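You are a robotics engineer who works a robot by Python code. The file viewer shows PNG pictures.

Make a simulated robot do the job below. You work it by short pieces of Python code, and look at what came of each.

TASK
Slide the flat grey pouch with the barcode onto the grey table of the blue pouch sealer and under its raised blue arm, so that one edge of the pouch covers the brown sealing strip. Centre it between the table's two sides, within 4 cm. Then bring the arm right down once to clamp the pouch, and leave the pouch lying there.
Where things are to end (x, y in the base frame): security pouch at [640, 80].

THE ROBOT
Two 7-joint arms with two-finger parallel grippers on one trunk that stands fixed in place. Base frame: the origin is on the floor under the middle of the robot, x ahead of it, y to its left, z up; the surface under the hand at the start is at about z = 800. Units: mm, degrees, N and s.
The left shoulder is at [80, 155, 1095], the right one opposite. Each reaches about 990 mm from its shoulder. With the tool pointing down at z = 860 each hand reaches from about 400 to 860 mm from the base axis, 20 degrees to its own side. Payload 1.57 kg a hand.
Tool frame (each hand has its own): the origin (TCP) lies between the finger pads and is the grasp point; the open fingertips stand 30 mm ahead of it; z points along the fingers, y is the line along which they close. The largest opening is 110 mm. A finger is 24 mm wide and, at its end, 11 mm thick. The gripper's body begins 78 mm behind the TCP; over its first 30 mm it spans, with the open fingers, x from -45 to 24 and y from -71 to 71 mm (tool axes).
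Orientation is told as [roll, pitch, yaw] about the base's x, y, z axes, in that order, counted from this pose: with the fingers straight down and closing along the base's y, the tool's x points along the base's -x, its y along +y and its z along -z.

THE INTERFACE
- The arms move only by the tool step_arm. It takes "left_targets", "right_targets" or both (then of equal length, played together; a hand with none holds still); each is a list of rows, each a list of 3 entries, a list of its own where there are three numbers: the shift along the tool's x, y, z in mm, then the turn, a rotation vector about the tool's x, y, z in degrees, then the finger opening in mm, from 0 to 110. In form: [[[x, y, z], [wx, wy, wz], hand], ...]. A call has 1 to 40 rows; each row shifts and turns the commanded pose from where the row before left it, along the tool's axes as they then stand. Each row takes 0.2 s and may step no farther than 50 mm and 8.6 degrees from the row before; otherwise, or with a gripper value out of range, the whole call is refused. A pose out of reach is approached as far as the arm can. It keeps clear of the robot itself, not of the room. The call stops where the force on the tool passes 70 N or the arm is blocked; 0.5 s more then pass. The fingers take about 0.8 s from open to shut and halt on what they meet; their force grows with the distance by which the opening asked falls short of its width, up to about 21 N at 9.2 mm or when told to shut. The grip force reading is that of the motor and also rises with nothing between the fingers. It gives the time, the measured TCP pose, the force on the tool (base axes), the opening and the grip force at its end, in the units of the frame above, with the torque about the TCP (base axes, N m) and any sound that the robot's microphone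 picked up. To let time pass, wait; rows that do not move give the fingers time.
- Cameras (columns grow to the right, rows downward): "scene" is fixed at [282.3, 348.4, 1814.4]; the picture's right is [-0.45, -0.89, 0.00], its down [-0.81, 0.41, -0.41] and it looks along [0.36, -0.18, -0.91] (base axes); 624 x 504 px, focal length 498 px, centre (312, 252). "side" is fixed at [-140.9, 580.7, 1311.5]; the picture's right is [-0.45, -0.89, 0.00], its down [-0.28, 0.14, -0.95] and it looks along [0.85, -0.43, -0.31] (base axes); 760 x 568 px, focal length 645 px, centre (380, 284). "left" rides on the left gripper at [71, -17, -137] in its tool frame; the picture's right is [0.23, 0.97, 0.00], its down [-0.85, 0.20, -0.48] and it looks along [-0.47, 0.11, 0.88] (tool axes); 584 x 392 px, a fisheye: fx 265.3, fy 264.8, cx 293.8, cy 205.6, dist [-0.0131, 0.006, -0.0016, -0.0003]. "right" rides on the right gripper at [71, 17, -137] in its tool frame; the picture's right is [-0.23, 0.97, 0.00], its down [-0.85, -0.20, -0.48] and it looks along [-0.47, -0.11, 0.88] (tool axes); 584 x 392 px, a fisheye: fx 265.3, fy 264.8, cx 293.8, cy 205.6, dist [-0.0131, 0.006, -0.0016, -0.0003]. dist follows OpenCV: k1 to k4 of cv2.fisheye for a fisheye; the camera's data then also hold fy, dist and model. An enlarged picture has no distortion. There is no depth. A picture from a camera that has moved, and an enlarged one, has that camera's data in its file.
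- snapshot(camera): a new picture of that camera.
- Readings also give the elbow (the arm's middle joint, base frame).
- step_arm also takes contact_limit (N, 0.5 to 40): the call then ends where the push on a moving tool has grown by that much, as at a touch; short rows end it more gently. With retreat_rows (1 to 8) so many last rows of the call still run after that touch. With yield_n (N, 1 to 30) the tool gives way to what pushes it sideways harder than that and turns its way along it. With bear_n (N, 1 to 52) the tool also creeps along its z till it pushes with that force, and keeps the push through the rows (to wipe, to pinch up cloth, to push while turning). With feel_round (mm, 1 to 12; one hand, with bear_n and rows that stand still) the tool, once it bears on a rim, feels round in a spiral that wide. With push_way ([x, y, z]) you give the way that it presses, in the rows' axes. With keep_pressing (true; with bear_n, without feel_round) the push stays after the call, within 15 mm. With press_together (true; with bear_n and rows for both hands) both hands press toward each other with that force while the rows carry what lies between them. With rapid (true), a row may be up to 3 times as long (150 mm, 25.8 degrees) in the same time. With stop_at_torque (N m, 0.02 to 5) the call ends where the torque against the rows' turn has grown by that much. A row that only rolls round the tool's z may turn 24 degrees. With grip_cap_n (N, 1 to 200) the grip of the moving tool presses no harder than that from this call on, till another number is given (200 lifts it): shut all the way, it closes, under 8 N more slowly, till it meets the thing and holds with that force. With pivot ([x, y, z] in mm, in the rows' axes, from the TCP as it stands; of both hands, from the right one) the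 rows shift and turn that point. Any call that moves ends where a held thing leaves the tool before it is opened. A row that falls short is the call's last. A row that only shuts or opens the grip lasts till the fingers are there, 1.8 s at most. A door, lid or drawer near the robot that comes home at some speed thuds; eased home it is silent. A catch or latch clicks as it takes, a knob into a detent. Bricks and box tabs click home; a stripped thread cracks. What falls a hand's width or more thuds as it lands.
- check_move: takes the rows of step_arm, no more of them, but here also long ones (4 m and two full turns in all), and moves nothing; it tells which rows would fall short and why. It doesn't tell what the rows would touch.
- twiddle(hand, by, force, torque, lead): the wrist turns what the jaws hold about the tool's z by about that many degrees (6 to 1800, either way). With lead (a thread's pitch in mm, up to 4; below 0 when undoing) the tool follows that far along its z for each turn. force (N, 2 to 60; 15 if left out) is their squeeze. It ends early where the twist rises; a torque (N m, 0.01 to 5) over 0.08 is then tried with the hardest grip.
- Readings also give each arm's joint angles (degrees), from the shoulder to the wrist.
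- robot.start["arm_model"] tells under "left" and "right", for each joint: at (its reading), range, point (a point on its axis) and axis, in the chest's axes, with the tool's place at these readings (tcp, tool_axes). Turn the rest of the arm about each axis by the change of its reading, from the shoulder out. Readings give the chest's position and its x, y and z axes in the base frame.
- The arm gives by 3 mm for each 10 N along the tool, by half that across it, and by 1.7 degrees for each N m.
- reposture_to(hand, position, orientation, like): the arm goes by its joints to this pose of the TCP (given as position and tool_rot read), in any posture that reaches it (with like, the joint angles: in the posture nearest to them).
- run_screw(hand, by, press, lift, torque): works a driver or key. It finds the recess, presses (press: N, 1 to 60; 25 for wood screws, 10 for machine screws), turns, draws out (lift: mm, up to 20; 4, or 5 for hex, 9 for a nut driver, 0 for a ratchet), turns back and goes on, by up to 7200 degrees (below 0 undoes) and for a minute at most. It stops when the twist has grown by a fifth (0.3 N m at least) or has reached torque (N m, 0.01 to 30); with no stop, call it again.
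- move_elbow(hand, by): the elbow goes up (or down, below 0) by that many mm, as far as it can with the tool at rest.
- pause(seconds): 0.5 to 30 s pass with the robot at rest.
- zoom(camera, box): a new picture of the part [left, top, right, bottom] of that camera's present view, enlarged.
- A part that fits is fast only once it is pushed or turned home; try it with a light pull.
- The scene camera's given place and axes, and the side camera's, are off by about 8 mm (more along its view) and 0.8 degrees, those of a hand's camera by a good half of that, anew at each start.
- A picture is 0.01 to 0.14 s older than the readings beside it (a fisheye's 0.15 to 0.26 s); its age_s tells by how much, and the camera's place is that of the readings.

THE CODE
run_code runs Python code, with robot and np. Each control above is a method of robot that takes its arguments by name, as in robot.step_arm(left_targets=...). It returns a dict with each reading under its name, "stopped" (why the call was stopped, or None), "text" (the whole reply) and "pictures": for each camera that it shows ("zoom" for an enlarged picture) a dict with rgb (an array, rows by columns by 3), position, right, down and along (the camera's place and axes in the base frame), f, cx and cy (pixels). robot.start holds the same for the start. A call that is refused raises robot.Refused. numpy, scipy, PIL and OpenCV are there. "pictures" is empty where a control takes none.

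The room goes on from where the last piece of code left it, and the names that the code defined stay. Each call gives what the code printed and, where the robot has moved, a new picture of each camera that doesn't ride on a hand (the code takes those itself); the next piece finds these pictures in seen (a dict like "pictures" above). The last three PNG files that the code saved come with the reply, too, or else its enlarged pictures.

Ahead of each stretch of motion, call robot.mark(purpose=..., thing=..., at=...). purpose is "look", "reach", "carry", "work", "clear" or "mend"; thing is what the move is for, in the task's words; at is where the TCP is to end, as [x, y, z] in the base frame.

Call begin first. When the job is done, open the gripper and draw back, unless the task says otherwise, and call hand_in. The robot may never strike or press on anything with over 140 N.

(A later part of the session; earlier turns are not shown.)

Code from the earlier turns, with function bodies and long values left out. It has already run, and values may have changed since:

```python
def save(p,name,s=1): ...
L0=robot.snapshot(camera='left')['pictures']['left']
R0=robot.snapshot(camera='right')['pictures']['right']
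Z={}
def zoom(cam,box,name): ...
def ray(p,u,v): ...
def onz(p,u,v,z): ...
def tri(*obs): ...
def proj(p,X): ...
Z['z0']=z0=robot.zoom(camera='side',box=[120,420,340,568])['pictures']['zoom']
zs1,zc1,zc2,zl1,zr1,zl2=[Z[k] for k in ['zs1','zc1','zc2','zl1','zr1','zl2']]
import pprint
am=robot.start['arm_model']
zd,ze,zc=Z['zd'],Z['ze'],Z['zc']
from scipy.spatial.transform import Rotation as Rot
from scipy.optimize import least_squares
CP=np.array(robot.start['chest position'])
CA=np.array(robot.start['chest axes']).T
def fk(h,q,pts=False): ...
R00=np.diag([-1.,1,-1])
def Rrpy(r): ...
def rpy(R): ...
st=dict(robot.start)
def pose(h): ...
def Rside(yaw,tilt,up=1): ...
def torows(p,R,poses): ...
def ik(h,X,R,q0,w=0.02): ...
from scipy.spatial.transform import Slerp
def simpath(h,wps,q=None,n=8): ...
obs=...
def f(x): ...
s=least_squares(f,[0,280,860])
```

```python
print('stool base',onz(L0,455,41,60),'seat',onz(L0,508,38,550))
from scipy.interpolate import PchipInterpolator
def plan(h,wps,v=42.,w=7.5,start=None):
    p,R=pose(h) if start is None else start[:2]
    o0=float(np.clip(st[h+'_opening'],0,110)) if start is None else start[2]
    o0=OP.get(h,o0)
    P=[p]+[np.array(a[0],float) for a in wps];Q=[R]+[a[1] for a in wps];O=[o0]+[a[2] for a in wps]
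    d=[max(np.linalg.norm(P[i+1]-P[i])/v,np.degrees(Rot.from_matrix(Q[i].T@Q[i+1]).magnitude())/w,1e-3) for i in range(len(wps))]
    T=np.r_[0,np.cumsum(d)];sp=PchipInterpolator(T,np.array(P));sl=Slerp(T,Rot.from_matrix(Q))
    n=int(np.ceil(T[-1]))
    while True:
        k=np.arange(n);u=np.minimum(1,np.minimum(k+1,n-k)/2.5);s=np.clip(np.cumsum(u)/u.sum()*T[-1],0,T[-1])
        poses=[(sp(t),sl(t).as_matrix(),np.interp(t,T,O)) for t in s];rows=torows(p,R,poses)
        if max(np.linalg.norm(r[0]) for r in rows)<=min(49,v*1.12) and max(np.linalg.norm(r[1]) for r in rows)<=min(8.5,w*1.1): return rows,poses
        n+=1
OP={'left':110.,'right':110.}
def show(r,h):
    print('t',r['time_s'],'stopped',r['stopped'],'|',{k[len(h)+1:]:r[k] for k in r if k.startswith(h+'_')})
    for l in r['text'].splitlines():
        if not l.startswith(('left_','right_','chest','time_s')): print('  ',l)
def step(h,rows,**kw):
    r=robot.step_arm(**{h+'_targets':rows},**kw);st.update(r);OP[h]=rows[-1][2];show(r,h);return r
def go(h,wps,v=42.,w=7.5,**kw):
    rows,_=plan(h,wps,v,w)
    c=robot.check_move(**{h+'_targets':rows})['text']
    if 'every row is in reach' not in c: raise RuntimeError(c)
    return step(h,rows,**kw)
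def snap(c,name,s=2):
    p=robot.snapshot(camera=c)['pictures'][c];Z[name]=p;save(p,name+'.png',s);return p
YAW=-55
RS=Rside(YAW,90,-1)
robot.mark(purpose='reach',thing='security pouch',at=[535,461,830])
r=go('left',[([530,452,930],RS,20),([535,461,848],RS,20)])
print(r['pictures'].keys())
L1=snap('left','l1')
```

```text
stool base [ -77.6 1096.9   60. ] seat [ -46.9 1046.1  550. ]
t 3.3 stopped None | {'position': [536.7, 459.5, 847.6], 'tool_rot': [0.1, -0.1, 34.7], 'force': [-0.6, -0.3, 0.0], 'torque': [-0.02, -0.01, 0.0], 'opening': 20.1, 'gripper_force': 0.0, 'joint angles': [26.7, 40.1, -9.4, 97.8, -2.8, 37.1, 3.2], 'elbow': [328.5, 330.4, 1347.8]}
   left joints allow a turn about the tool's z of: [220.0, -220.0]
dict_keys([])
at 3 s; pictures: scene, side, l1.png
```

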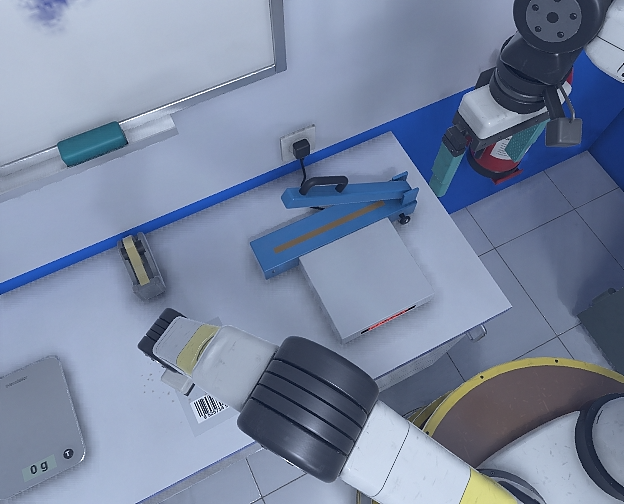

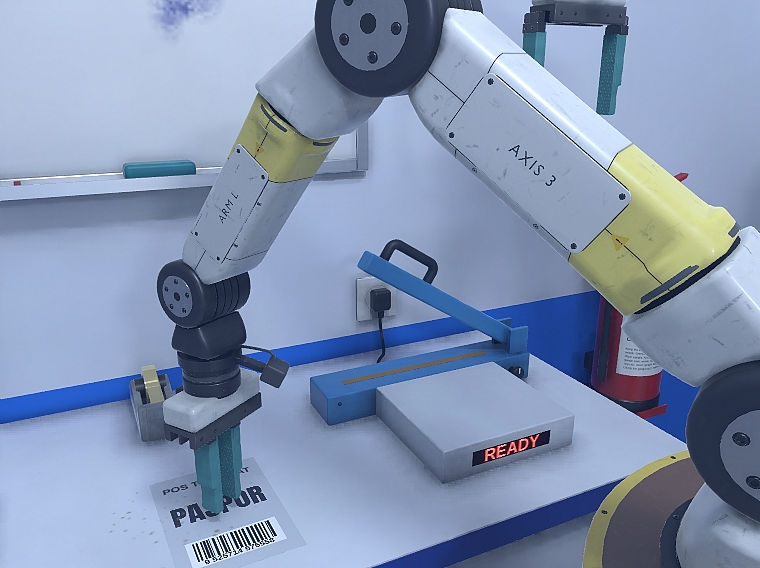

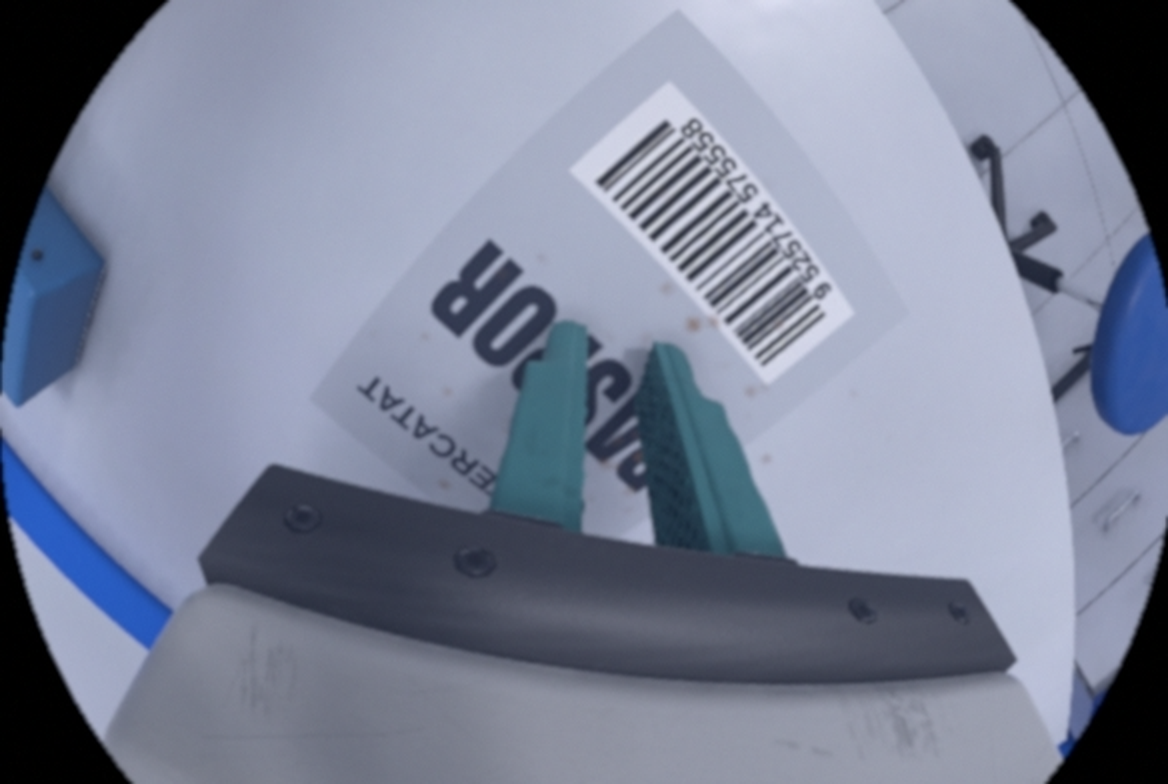

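```python
for n,q in dict(nr=(679,9),nl=(909,312),fr=(310,400),e1=(880,5),e2=(1010,245),e3=(1072,520)).items(): print(n,onz(L1,q[0]/2-.25,q[1]/2-.25,800))
zoom('scene',[235,160,445,350],'zc3')
zoom('side',[170,430,290,530],'zs2')
P1=pose('left')
r=step('left',[[[0,0,4],[0,0,0],20]]*3+[[[0,0,2],[0,0,0],20]]*8,contact_limit=3)
```

```text
nr [431.9 387.  800. ]
nl [426.3 534.6 800. ]
fr [642.6 395.  800. ]
e1 [364.2 425.9 800. ]
e2 [362.9 542.7 800. ]
e3 [362.2 773.7 800. ]
t 5.3 stopped stopped in row 7 (left hand): the force on the tool changed by as much as was asked; the commanded pose now lies on the row's line, as far along as the tool got | {'position': [534.0, 461.3, 831.7], 'tool_rot': [0.1, -0.1, 34.7], 'force': [-0.8, -0.2, 0.2], 'torque': [-0.04, 0.02, -0.04], 'opening': 20.1, 'gripper_force': 0.1, 'joint angles': [27.3, 41.7, -9.3, 98.0, -2.6, 35.3, 2.8], 'elbow': [334.9, 334.0, 1334.8]}
   left joints allow a turn about the tool's z of: [220.0, -220.0]
   stopped in row 7 (left hand): the force on the tool changed by as much as was asked; the commanded pose now lies on the row's line, as far along as the tool got
at 5 s; pictures: scene, side, zc3.png, zs2.png
```

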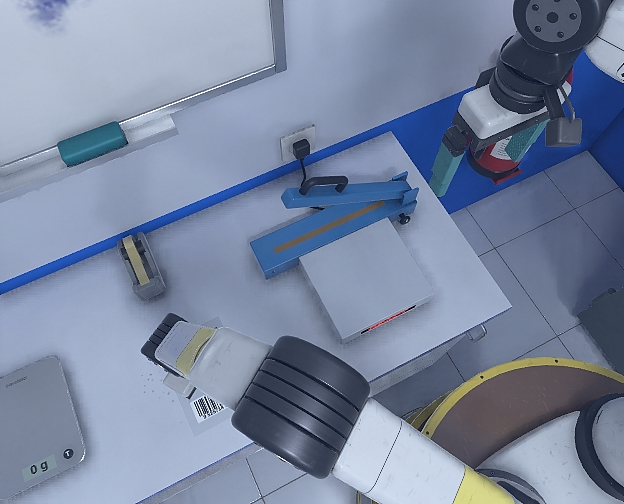

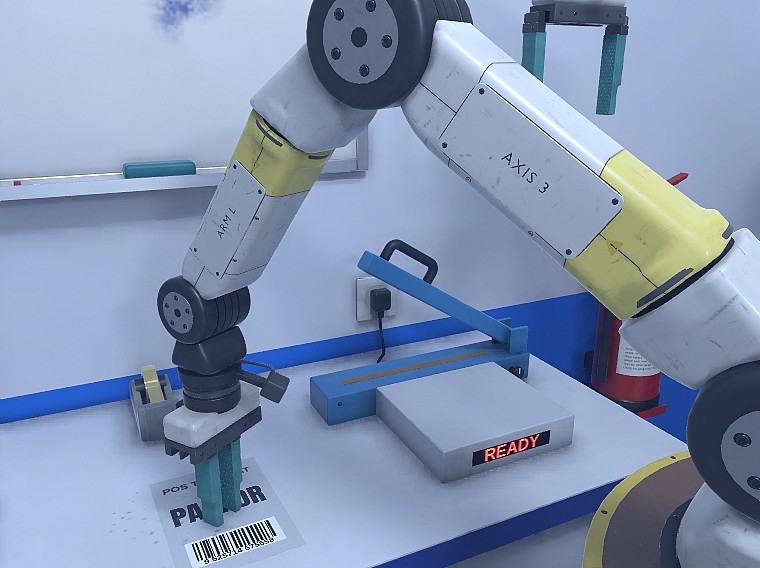

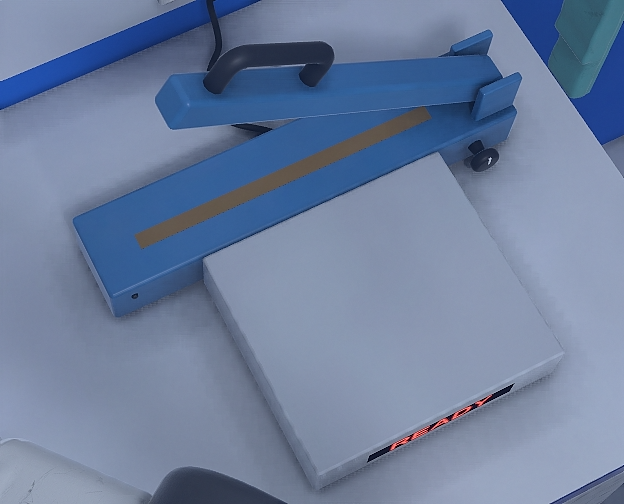

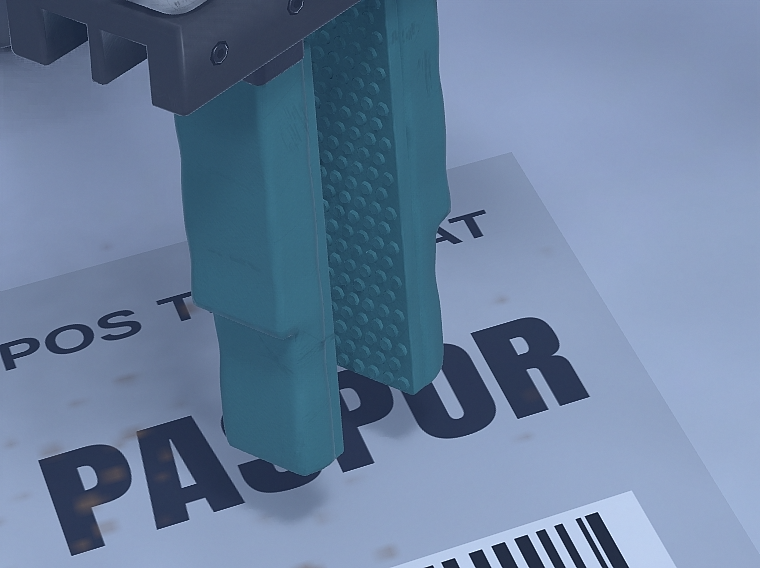

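```python
L2=snap('left','l2')
robot.mark(purpose='work',thing='security pouch',at=[422,461,831])
p,R=pose('left')
rows,_=plan('left',[(p+[-112,0,0],R,20)],v=14)
r=step('left',[[[0,0,0],[0,0,0],20]]*2+rows,bear_n=4)
L3=snap('left','l3')
```

```text
t 8.0 stopped None | {'position': [425.0, 460.1, 831.8], 'tool_rot': [0.0, -0.2, 34.6], 'force': [1.3, -0.4, 5.6], 'torque': [-0.05, -0.02, -0.01], 'opening': 20.1, 'gripper_force': 0.1, 'joint angles': [33.9, 33.2, -9.6, 116.5, -3.7, 24.2, -3.7], 'elbow': [283.0, 345.7, 1375.2]}
   left joints allow a turn about the tool's z of: [220.0, -240.0]
at 8 s; pictures: scene, side, l2.png, l3.png
```

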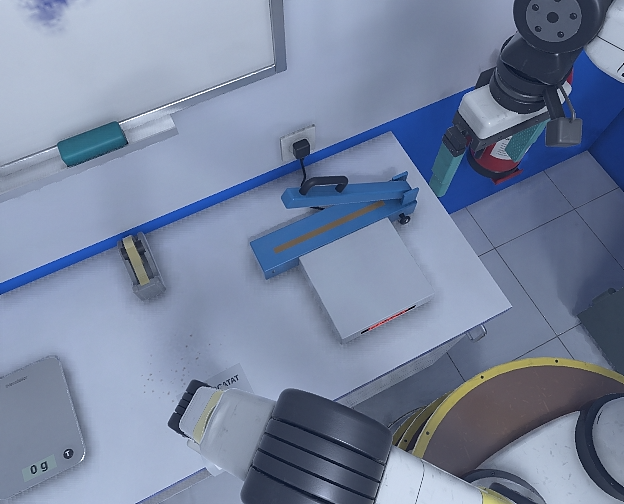

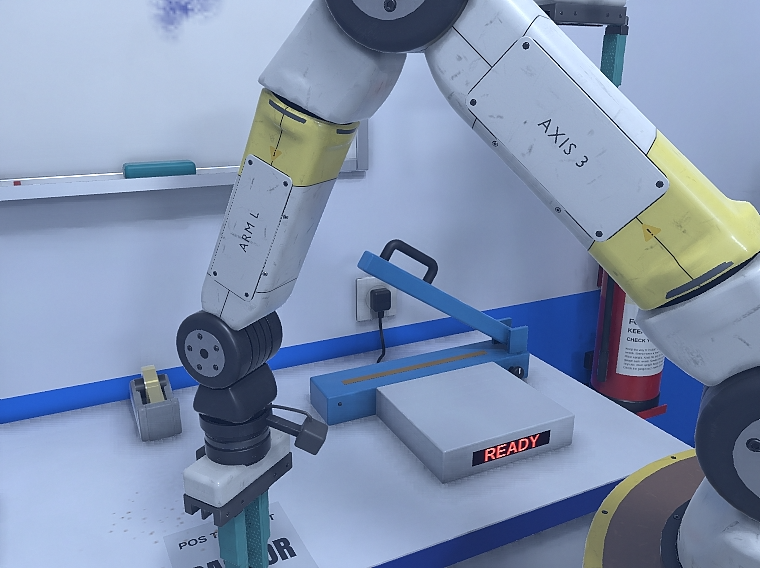

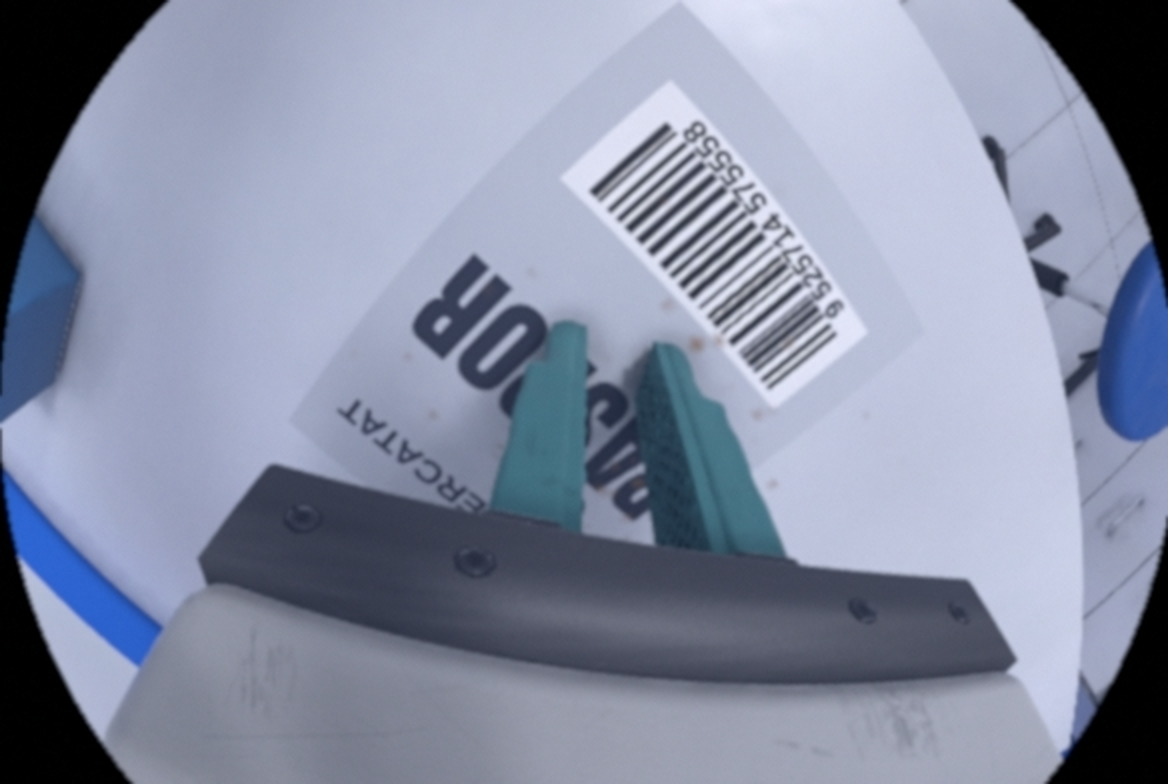

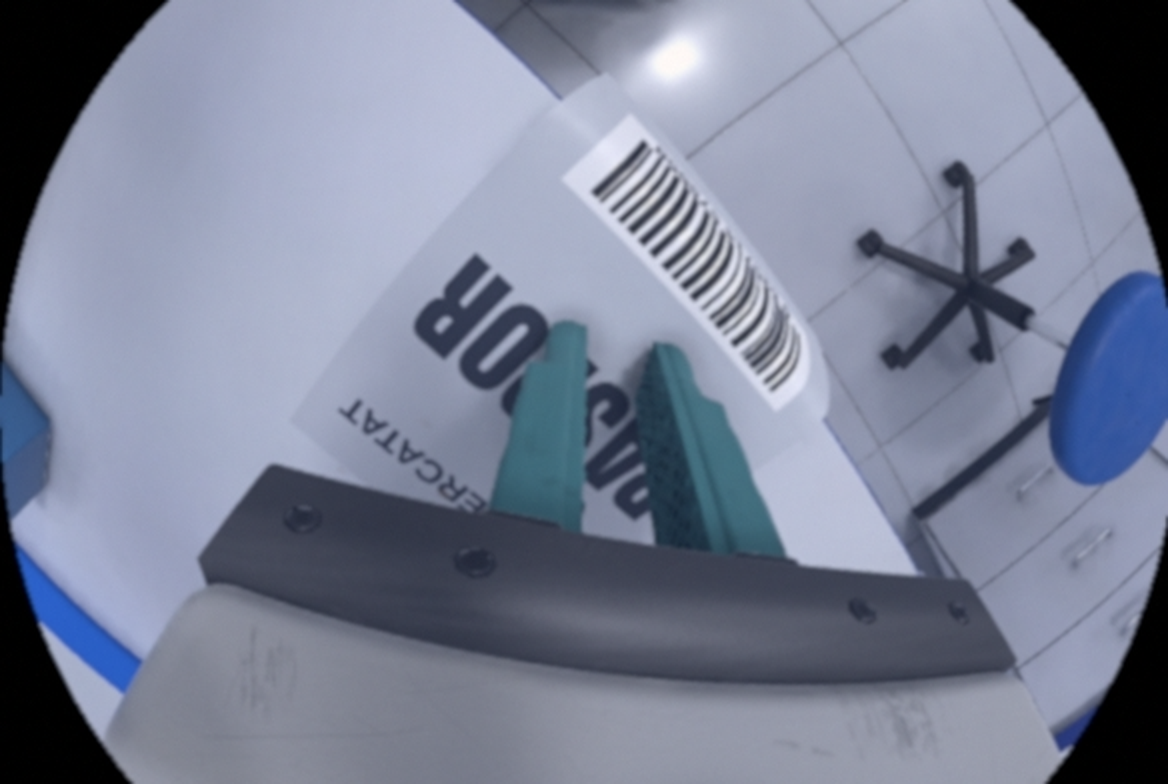

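```python
P3=pose('left')
zc3,zs2=Z['zc3'],Z['zs2']
h2=lambda u,v:(u/2-.25,v/2-.25)
def corr(p,e):
    B=np.column_stack([p['right'],p['down'],p['along']]);q=dict(p)
    B2=B@Rot.from_rotvec(np.radians(e[3:])).as_matrix()
    q['position']=np.array(p['position'])+B@e[:3];q['right'],q['down'],q['along']=B2.T;return q
PT={
'fl':[('side',z0,100,282),('scene',zc1,103,134),('left',zl1,319,523)],
'fr':[('side',z0,460,184),('left',zl1,101,483),('right',zr1,565,262),('left',L1,*h2(310,400)),('left',L2,*h2(290,418))],
'nr':[('side',z0,646,487),('scene',zc1,474,330),('left',zl1,181,140),('left',L1,*h2(679,9)),('left',L2,*h2(682,1)),('right',R0,*h2(890,110))],
'nl':[('scene',zc1,239,459),('left',zl1,435,195),('left',L1,*h2(909,312)),('left',L2,*h2(923,331))],
'b1':[('side',z0,533,390),('scene',zc1,397,241),('left',zl1,182,268),('left',L1,*h2(569,170)),('left',L2,*h2(560,178))],
'b2':[('side',z0,577,465),('scene',zc1,431,313),('left',zl1,202,185),('left',L1,*h2(669,81)),('left',L2,*h2(671,79))],
'b3':[('side',z0,223,489),('scene',zc1,221,336),('left',zl1,367,305),('left',L1,*h2(768,385)),('left',L2,*h2(776,408))],
'b4':[('scene',zc1,253,409),('left',zl1,393,226),('left',L1,*h2(855,313)),('left',L2,*h2(868,332))],
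'tnr':[('side',zs1,652,399),('scene',zc3,564,352),('right',zr1,79,180),('left',zl2,229,152)],
'tnl':[('side',zs1,378,478),('scene',zc3,317,474),('right',zr1,347,112),('left',zl2,491,213)],
'tfr':[('side',zs1,480,288),('scene',zc3,439,153),('right',zr1,128,403),('left',zl2,252,372)],
'tfl':[('side',zs1,235,343),('scene',zc3,204,258)],
'sr':[('side',zs1,465,267),('scene',zc3,428,114),('right',zr1,127,438),('left',zl2,244,404)],
'sl':[('side',zs1,165,331),('scene',zc3,139,242),('left',zl2,505,456)],
'led':[('side',zs1,159,377),('scene',zc3,135,296),('right',zr1,422,336),('left',zl2,531,425),('left',L1,*h2(38,256))],
'dc':[('scene',zd,378,71),('left',ze,83,327),('right',R0,*h2(425,141))],
'hr':[('side',zs1,356,83),('scene',zc2,244,78),('right',zr1,280,505)],
'hl':[('side',zs1,274,39),('scene',zc2,160,81),('right',zr1,402,519)],
}
pl0=(np.array(robot.start['left_position']),Rrpy(robot.start['left_tool_rot']));pr0=(np.array(robot.start['right_position']),Rrpy(robot.start['right_tool_rot']))
tp=lambda P,x:P[0]+P[1]@np.array(x,float)
KN=[('side',zs2,415,394,tp(P1,[12,-10,30])),('left',L1,*h2(586,324),tp(P1,[12,-10,30])),('left',L1,*h2(654,343),tp(P1,[12,10,30])),
('left',L0,*h2(446,297),tp(pl0,[12,-55,30])),('left',L0,*h2(780,374),tp(pl0,[12,55,30])),('left',L0,*h2(756,430),tp(pl0,[-12,55,30])),
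('right',R0,*h2(440,365),tp(pr0,[12,-55,30])),('right',R0,*h2(461,420),tp(pr0,[-12,-55,30])),('right',R0,*h2(757,298),tp(pr0,[12,55,30]))]
cams=['side','scene','left','right'];names=list(PT)
sig=np.array([[6,6,10,.6,.6,.6]]*2+[[3,3,6,.4,.4,.4]]*2)
def f(x):
    E=dict(zip(cams,x[:24].reshape(4,6)));X=x[24:].reshape(-1,3);res=list((x[:24]/sig.ravel()))
    def rr(c,p,u,v,Y,s):
        o,d=ray(corr(p,E[c]),u,v);w=Y-o;return list((w-d*(w@d))/s)
    for i,n in enumerate(names):
        for c,p,u,v in PT[n]: res+=rr(c,p,u,v,X[i],1.0 if i<8 else 1.5)
        if i<8 or n=='dc': res.append((X[i][2]-801)/.7)
    for c,p,u,v,Y in KN: res+=rr(c,p,u,v,Y,1.5)
    return np.array(res)
x0=np.r_[np.zeros(24),np.concatenate([tri(*[o[1:] for o in PT[n]])[0] for n in names])]
s=least_squares(f,x0,loss='soft_l1');E=dict(zip(cams,s.x[:24].reshape(4,6)));XP=dict(zip(names,s.x[24:].reshape(-1,3)))
print(np.sqrt(np.mean(s.fun**2)),np.abs(s.fun).max());pprint.pprint(E);pprint.pprint(XP)
c3=corr(L3,E['left'])
print('edge',[onz(c3,*h2(*q),801) for q in [(455,2),(559,98),(826,422),(905,570)]])
print('fr',onz(c3,*h2(291,418),801),'b1',onz(c3,*h2(562,179),801),'b3',onz(c3,*h2(778,410),801))
o,d=ray(c3,*h2(607,72))
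for z in (800,790,780,770,760): print(o+d*(z-o[2])/d[2])
zoom('left',[260,10,440,230],'zl3');zoom('scene',[185,430,265,500],'zc4')
```

```text
0.48260850192596183 2.0726213400399254
{'left': array([-4.9, -1.7,  8.2,  0.1, -0.6, -0.1]),
 'right': array([-2.1,  1.5,  2.4,  0.1, -0.3, -0. ]),
 'scene': array([-4.2,  3.8, -9.8,  0.3, -0. , -0.3]),
 'side': array([-3.1,  2.3,  2.5,  0.2, -0.3, -0.3])}
{'b1': array([505.1, 404.7, 800.9]),
 'b2': array([461. , 403.3, 801. ]),
 'b3': array([501.2, 511.2, 800.9]),
 'b4': array([457.8, 509.4, 801. ]),
 'dc': array([ 378.5, -179.1,  801. ]),
 'fl': array([636.6, 531.8, 801. ]),
 'fr': array([641.1, 392.5, 800.9]),
 'hl': array([ 703.2,  139.8, 1066.5]),
 'hr': array([ 702.2,   71.1, 1024.3]),
 'led': array([668.4, 248.8, 836.4]),
 'nl': array([437.7, 525.1, 800.8]),
 'nr': array([441.7, 386.2, 800.9]),
 'sl': array([702.9, 228.6, 852.4]),
 'sr': array([701.3, -38.8, 853.3]),
 'tfl': array([668.1, 187.7, 849.4]),
 'tfr': array([666.5, -29.7, 850.1]),
 'tnl': array([470.1, 188.6, 848.5]),
 'tnr': array([469.2, -27.8, 850.7])}
edge [array([377.3, 341.9, 801. ]), array([377.2, 386.7, 801. ]), array([377.5, 529.9, 801. ]), array([383.3, 640.4, 801. ])]
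fr [527.9 392.2 801. ] b1 [393.3 405.4 801. ] b3 [389.3 512.5 801. ]
[361.6 390.  800. ]
[360.5 389.  790. ]
[359.3 388.1 780. ]
[358.2 387.2 770. ]
[357.  386.3 760. ]
at 8 s; pictures: zl3.png, zc4.png
```

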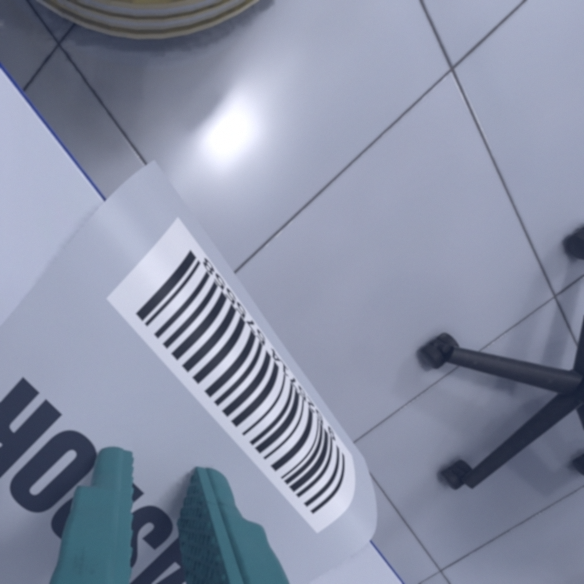

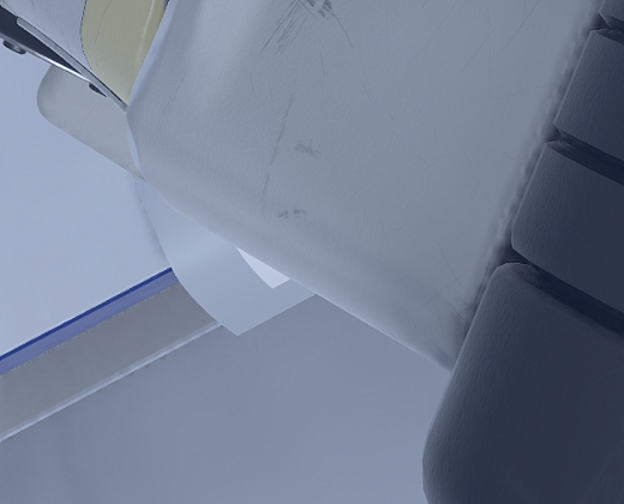

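```python
c4=corr(Z['zc4'],E['scene'])
for q in [(238,334),(274,288),(200,305),(172,268)]:
    o,d=ray(c4,*q);print(q,[o+d*(z-o[2])/d[2] for z in (801,780,770,760)])
c5=corr(Z['zl3'],E['left'])
for q in [(153,160),(179,217),(106,200),(107,299),(371,541),(377,510),(370,475),(355,485)]:
    o,d=ray(c5,*q);print(q,[o+d*(z-o[2])/d[2] for z in (801,780,770,760)])
```

```text
(238, 334) [array([356.6, 516.8, 801. ]), array([358.2, 520.1, 780. ]), array([359. , 521.7, 770. ]), array([359.8, 523.3, 760. ])]
(274, 288) [array([362.5, 504.3, 801. ]), array([364.3, 507.3, 780. ]), array([365.1, 508.8, 770. ]), array([366. , 510.2, 760. ])]
(200, 305) [array([367.4, 523. , 801. ]), array([369.3, 526.5, 780. ]), array([370.2, 528.1, 770. ]), array([371. , 529.7, 760. ])]
(172, 268) [array([379. , 526.3, 801. ]), array([381. , 529.8, 780. ]), array([382. , 531.4, 770. ]), array([383. , 533.1, 760. ])]
(153, 160) [array([362. , 390.1, 801. ]), array([359.6, 388.2, 780. ]), array([358.4, 387.3, 770. ]), array([357.3, 386.4, 760. ])]
(179, 217) [array([365. , 404.3, 801. ]), array([363. , 404.2, 780. ]), array([362.1, 404.2, 770. ]), array([361.1, 404.2, 760. ])]
(106, 200) [array([376.9, 388.1, 801. ]), array([376.5, 386. , 780. ]), array([376.3, 384.9, 770. ]), array([376.1, 383.9, 760. ])]
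(107, 299) [array([393.4, 405.7, 801. ]), array([395.1, 405.8, 780. ]), array([396. , 405.9, 770. ]), array([396.8, 405.9, 760. ])]
(371, 541) [array([377.5, 529. , 801. ]), array([377.2, 545.4, 780. ]), array([377. , 553.2, 770. ]), array([376.8, 561. , 760. ])]
(377, 510) [array([369.5, 519.1, 801. ]), array([368.2, 534.2, 780. ]), array([367.5, 541.4, 770. ]), array([366.8, 548.6, 760. ])]
(370, 475) [array([364.7, 505.6, 801. ]), array([362.6, 518.9, 780. ]), array([361.7, 525.3, 770. ]), array([360.7, 531.6, 760. ])]
(355, 485) [array([370.4, 505.5, 801. ]), array([369.1, 518.8, 780. ]), array([368.5, 525.1, 770. ]), array([367.9, 531.4, 760. ])]
at 8 s; pictures: none, as the robot has not moved
```

```python
p,R=pose('left')
robot.mark(purpose='work',thing='security pouch',at=[441,461,831])
rows,_=plan('left',[(p+[18,0,0],R,20)],v=7)
r=step('left',rows,bear_n=4)
L4=snap('left','l4');zoom('left',[260,10,470,230],'zl4');zoom('scene',[185,420,265,490],'zc5')
```

```text
t 9.2 stopped None | {'position': [440.1, 459.8, 830.4], 'tool_rot': [0.1, 0.0, 34.6], 'force': [-0.9, 0.3, 5.9], 'torque': [-0.05, 0.01, -0.01], 'opening': 20.2, 'gripper_force': 0.1, 'joint angles': [32.6, 34.4, -9.7, 113.8, -3.5, 26.1, -2.5], 'elbow': [290.6, 342.1, 1371.4]}
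   left joints allow a turn about the tool's z of: [220.0, -230.0]
at 9 s; pictures: scene, side, l4.png, zl4.png, zc5.png
```

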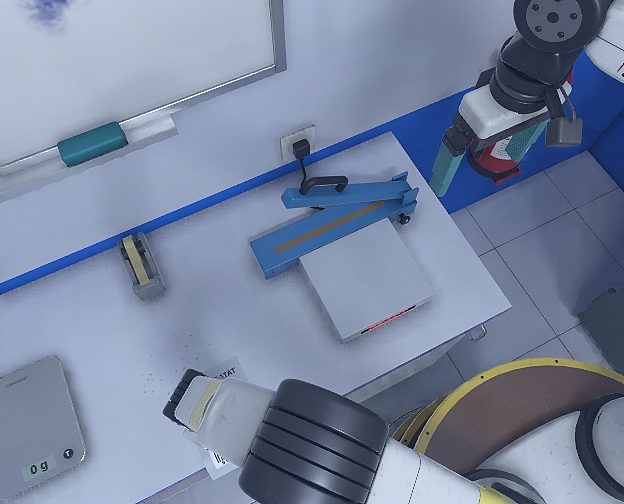

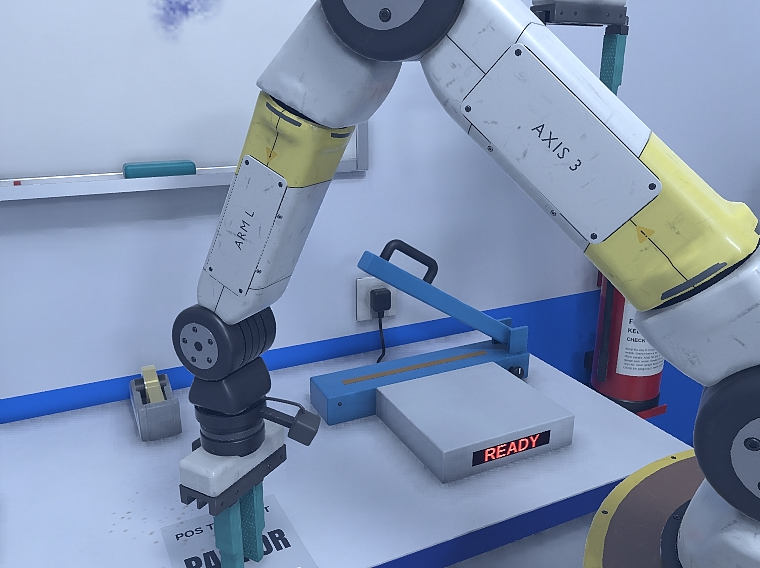

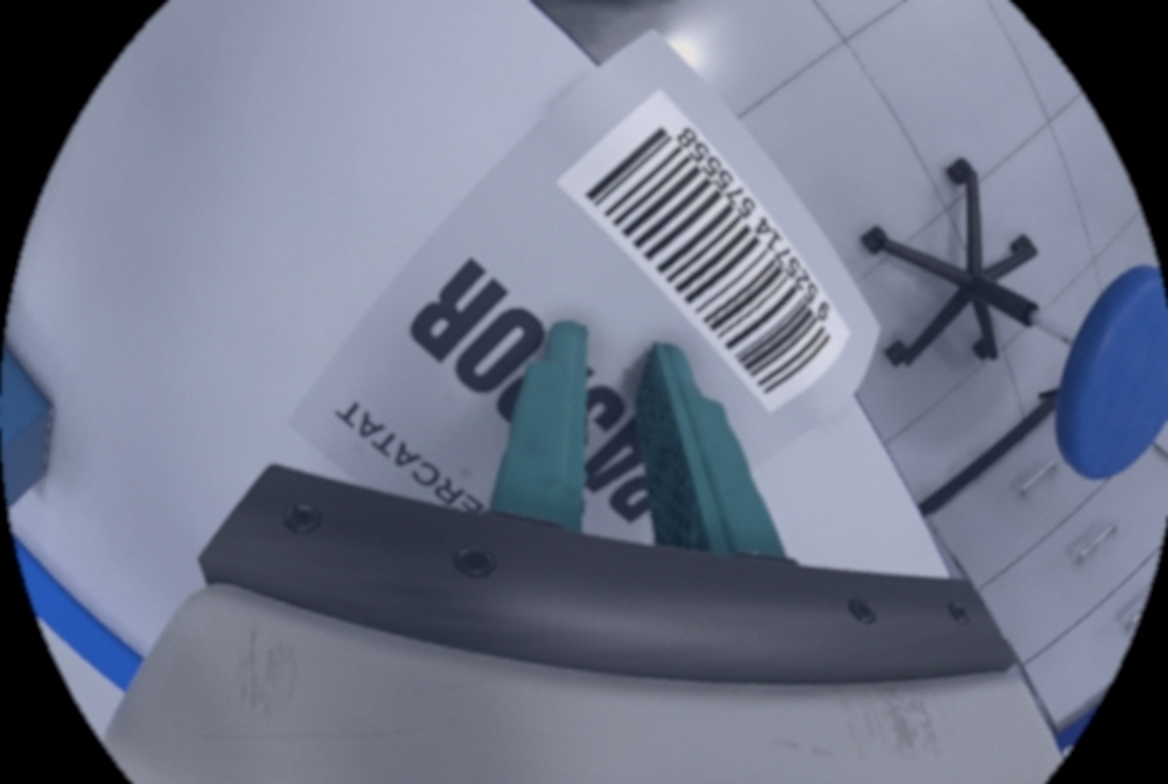

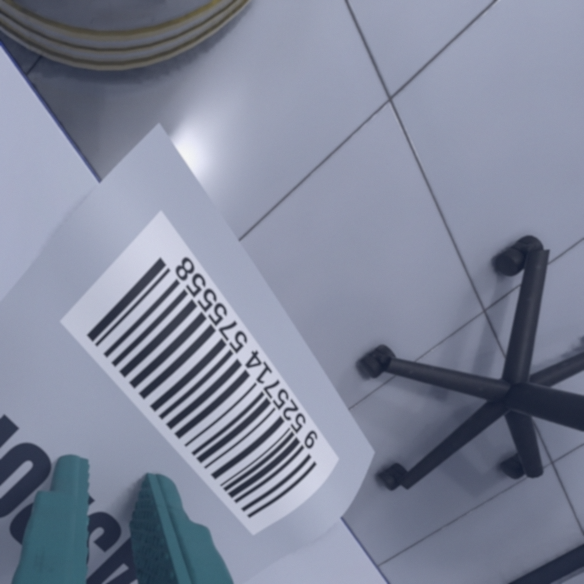

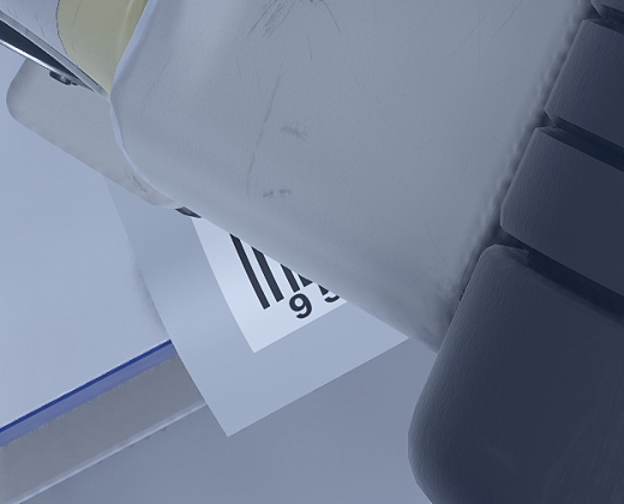

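```python
c4=corr(Z['zc5'],E['scene']);c5=corr(Z['zl4'],E['left'])
print('nl',tri((c4,228,437),(c5,374,452)),'b4',tri((c4,254,353),(c5,339,459)))
print('nr',[onz(c5,160,123,z) for z in (801,790,785,780)])
print('edge',[onz(c5,*q,801) for q in [(0,43),(99,181),(342,519),(385,580)]],onz(c4,170,340,801))
RP=Rside(1.5,0,-1)
W=[([432,460,870],Rside(-50,86,-1),25),([345,458,865],Rside(-15,38,-1),45),([305,456,801],RP,56),([343,457,801],RP,56),
([370,457,880],Rside(1,15,-1),0),([450,440,1040],Rside(0,65,-1),0),([560,250,1085],Rside(0,90,-1),0),([640,80,1075],Rside(0,90,-1),0),([490,80,895],Rside(0,90,-1),0),([610,80,880],Rside(0,90,-1),0)]
simpath('left',[w[:2] for w in W])
print(robot.check_move(left_targets=torows(*pose('left'),W))['text'])
```

```text
nl (array([353.5, 526.2, 777.9]), [1.0, 1.0]) b4 (array([368. , 510. , 792.7]), [1.0, 1.0])
nr [array([360.6, 389.3, 801. ]), array([358. , 388.2, 790. ]), array([356.7, 387.7, 785. ]), array([355.5, 387.2, 780. ])]
edge [array([380.4, 350.6, 801. ]), array([380.6, 387.6, 801. ]), array([381.1, 528.1, 801. ]), array([381.5, 565.6, 801. ])] [379.2 526.7 801. ]
[432. 460. 870.] q [ 37.   29.2  -6.8 114.6   1.2  30.3  -4. ] err 0.0 elbow [ 257.7  343.6 1393.3] wrist [ 421.1  473.  1112.3]
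[345. 458. 865.] q [120.5  48.   51.6 132.6  53.   18.3 -61.4] err 0.0 elbow [ -49.2  470.8 1292.5] wrist [ 160.1  507.6 1014.6]
[305. 456. 801.] q [ 129.    80.4   34.6  124.    67.6   50.4 -103.6] err 0.0 elbow [-148.8  474.9 1079. ] wrist [ 62.2 449.7 801. ]
[343. 457. 801.] q [ 126.    82.9   38.   123.9   72.7   46.7 -106.9] err 0.0 elbow [-131.1  485.6 1061.2] wrist [100.2 450.7 801. ]
[370. 457. 880.] q [ 125.3   63.8   49.7  138.1   99.2   32.5 -114.1] err 0.0 elbow [-105.   488.2 1194.5] wrist [135.4 453.  942.9]
[ 450.  440. 1040.] q [116.1  28.8  90.3 122.9 139.  -35.9 -95.3] err 0.0 elbow [  32.4  394.  1405.4] wrist [ 347.3  440.1 1260.1]
[ 560.  250. 1085.] q [ 54.9  31.4  67.7  98.9 140.4 -74.3 -66.9] err 0.0 elbow [ 235.2  362.1 1393.5] wrist [ 560.   250.  1327.9]
[ 640.   80. 1075.] q [ 23.9  43.9  59.4  82.9 134.6 -80.6 -50.1] err 0.0 elbow [ 356.   282.1 1347.8] wrist [ 640.    80.  1317.9]
[490.  80. 895.] q [ 30.4  41.9  52.5 123.9 120.3 -49.3 -26.4] err 0.0 elbow [ 337.5  312.6 1350.1] wrist [ 490.    80.  1137.9]
[610.  80. 880.] q [ 25.   53.8  49.5 100.2 121.3 -58.7 -38.3] err 0.0 elbow [ 393.5  300.8 1286.5] wrist [ 610.    80.  1122.9]
every row is in reach
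at 9 s; pictures: scene, side
```

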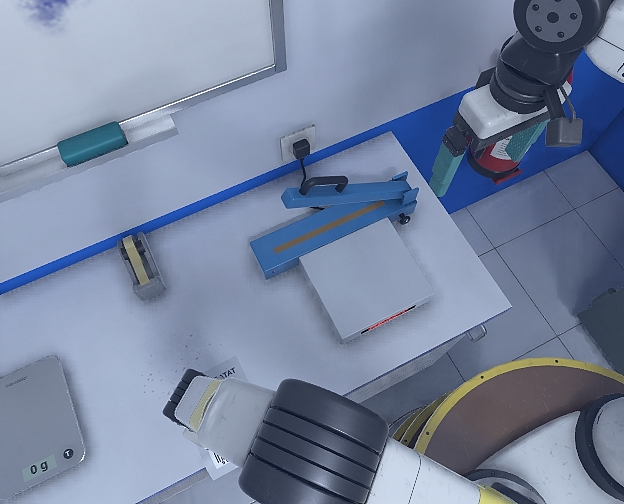

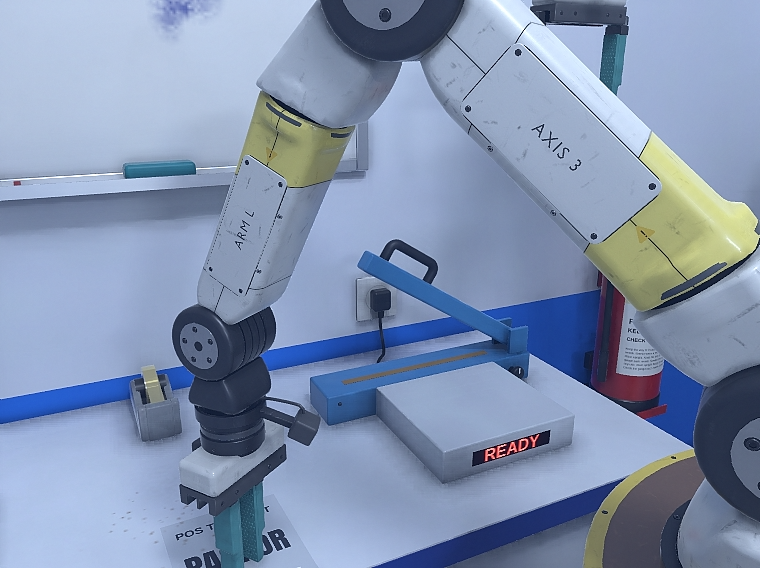

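```python
def hand_pts(o,h='left'):
    P=[]
    for sy in(-1,1):
        for z in np.linspace(-78,30,13):
            for x in(-12,12):
                for t in(0,11 if z>5 else 22): P.append([x,sy*(o/2+t),z])
    for x in(-45,-10,24):
        for y in np.linspace(-71,71,9):
            for z in(-78,-108,-140): P.append([x,y,z])
    cy=-17 if h=='left' else 17
    for dx in(-25,25):
        for dy in(-25,25):
            for dz in(-40,10): P.append([75+dx,cy+dy,-137+dz])
    for z in(-170,-210,-250,-290):
        for a in np.arange(0,6.28,.5): P.append([55*np.cos(a),55*np.sin(a),z])
    return np.array(P)
def boxdist(P,lo,hi): return np.linalg.norm(np.maximum(0,np.maximum(np.array(lo)-P,P-np.array(hi))),axis=1).min()
W=[([436,460,858],Rside(-53,87,-1),22),([345,458,868],Rside(-15,38,-1),45),([305,456,820],Rside(-2,9,-1),62),([310,456,800],RP,62)]
rows,poses=plan('left',W)
print(len(rows),[round(boxdist(q+hand_pts(o)@Q.T,[354,-180,700],[900,1500,803])) for q,Q,o in poses])
robot.mark(purpose='reach',thing='security pouch',at=[345,457,801])
r=go('left',W)
L5=snap('left','l5');zoom('scene',[160,350,310,504],'zc6')
```

```text
15 [18, 24, 24, 24, 23, 22, 22, 21, 20, 18, 20, 23, 24, 18, 14]
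t 12.7 stopped None | {'position': [310.4, 454.7, 799.4], 'tool_rot': [-90.2, 0.0, 91.8], 'force': [-0.1, 0.2, 0.3], 'torque': [-0.04, 0.04, 0.02], 'opening': 62.1, 'gripper_force': 0.0, 'joint angles': [126.7, 79.5, 33.0, 124.5, 70.5, 52.6, -106.1], 'elbow': [-135.9, 484.6, 1080.9]}
   left joints allow a turn about the tool's z of: [60.0, -280.0]
at 13 s; pictures: scene, side, l5.png, zc6.png
```

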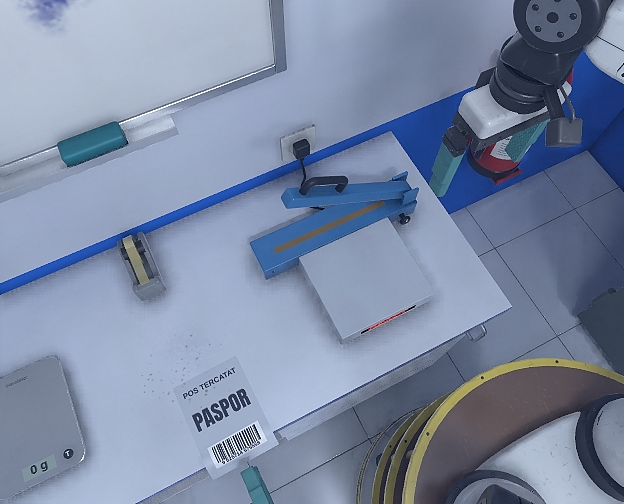

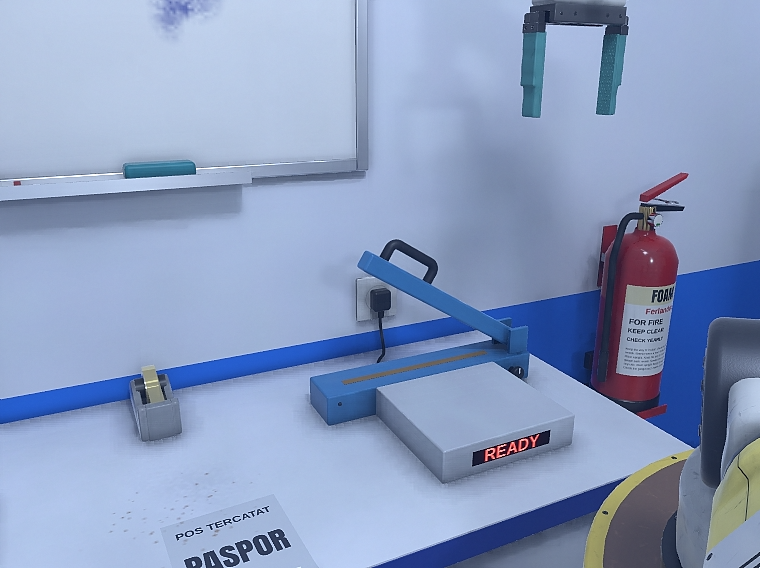

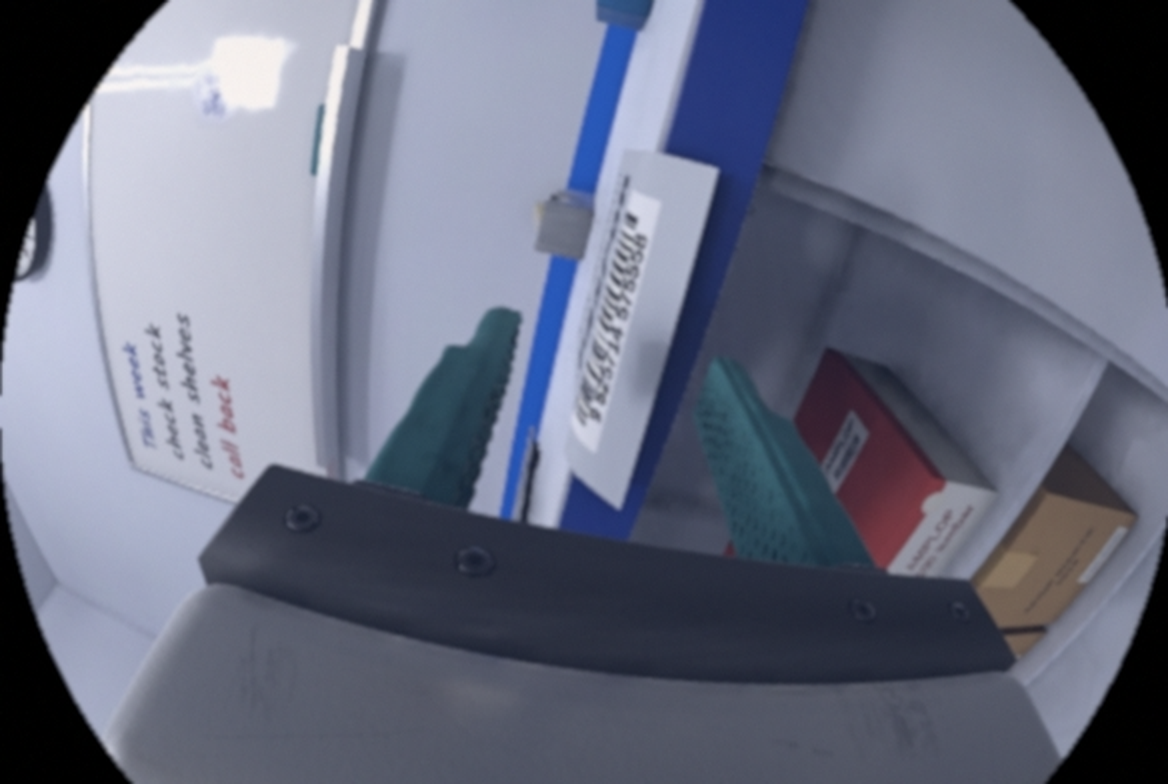

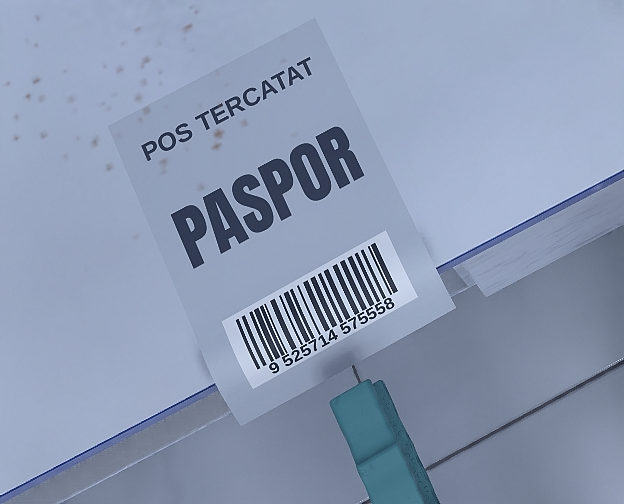

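```python
c6=corr(Z['zc6'],E['scene']);c5=corr(L5,E['left'])
print('nl',tri((c6,242,426),(c5,*h2(621,509))),'nr',tri((c6,455,308),(c5,*h2(719,168))))
print('fl',onz(c6,107,125,801),'fr',onz(c6,315,18,801),'edge',onz(c6,215,385,801),onz(c6,439,267,801))
print('upper tip corners',onz(c6,330,402,841),onz(c6,369,378,841), tp(pose('left'),[0,-42,30]))
for q in [(666,150),(570,482),(558,526)]:
    o,d=ray(c5,*h2(*q));print(o+d*(380-o[0])/d[0])
```

```text
nl (array([353.9, 524.1, 777.5]), [1.0, 1.0]) nr (array([355.5, 384.8, 781. ]), [1.8, 1.8])
fl [544.3 531.8 801. ] fr [547.7 392.3 801. ] edge [378.5 526.8 801. ] [378.8 384.8 801. ]
upper tip corners [338.1 466.8 841. ] [339.6 442.7 841. ] [340.2 455.6 841.5]
[380.  382.2 795.8]
[380.  533.8 798.5]
[380.  562.9 798.7]
at 13 s; pictures: none, as the robot has not moved
```

```python
robot.mark(purpose='reach',thing='security pouch',at=[344,455.5,802])
rows,_=plan('left',[([344,455.5,801],RP,62)],v=12)
rows+=[[[0,-0.3,0],[0,0,0],o] for o in (50,38,26,14,0)]+[[[0,0,0],[0,0,0],0]]*2
r=step('left',rows)
L6=snap('left','l6');zoom('left',[230,60,390,280],'zl6');zoom('scene',[180,400,300,504],'zc7')
```

```text
t 16.3 stopped None | {'position': [344.6, 456.7, 801.0], 'tool_rot': [-89.7, 0.2, 91.6], 'force': [-0.6, -0.2, 0.2], 'mean force': [0.51, -0.48, 0.02], 'torque': [-0.01, 0.0, 0.01], 'opening': 1.5, 'gripper_force': 20.7, 'joint angles': [114.5, 75.3, 27.2, 124.7, 82.3, 60.9, -111.6], 'elbow': [-64.3, 523.9, 1100.0]}
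   left joints allow a turn about the tool's z of: [60.0, -280.0]
at 17 s; pictures: scene, side, l6.png, zl6.png, zc7.png
```

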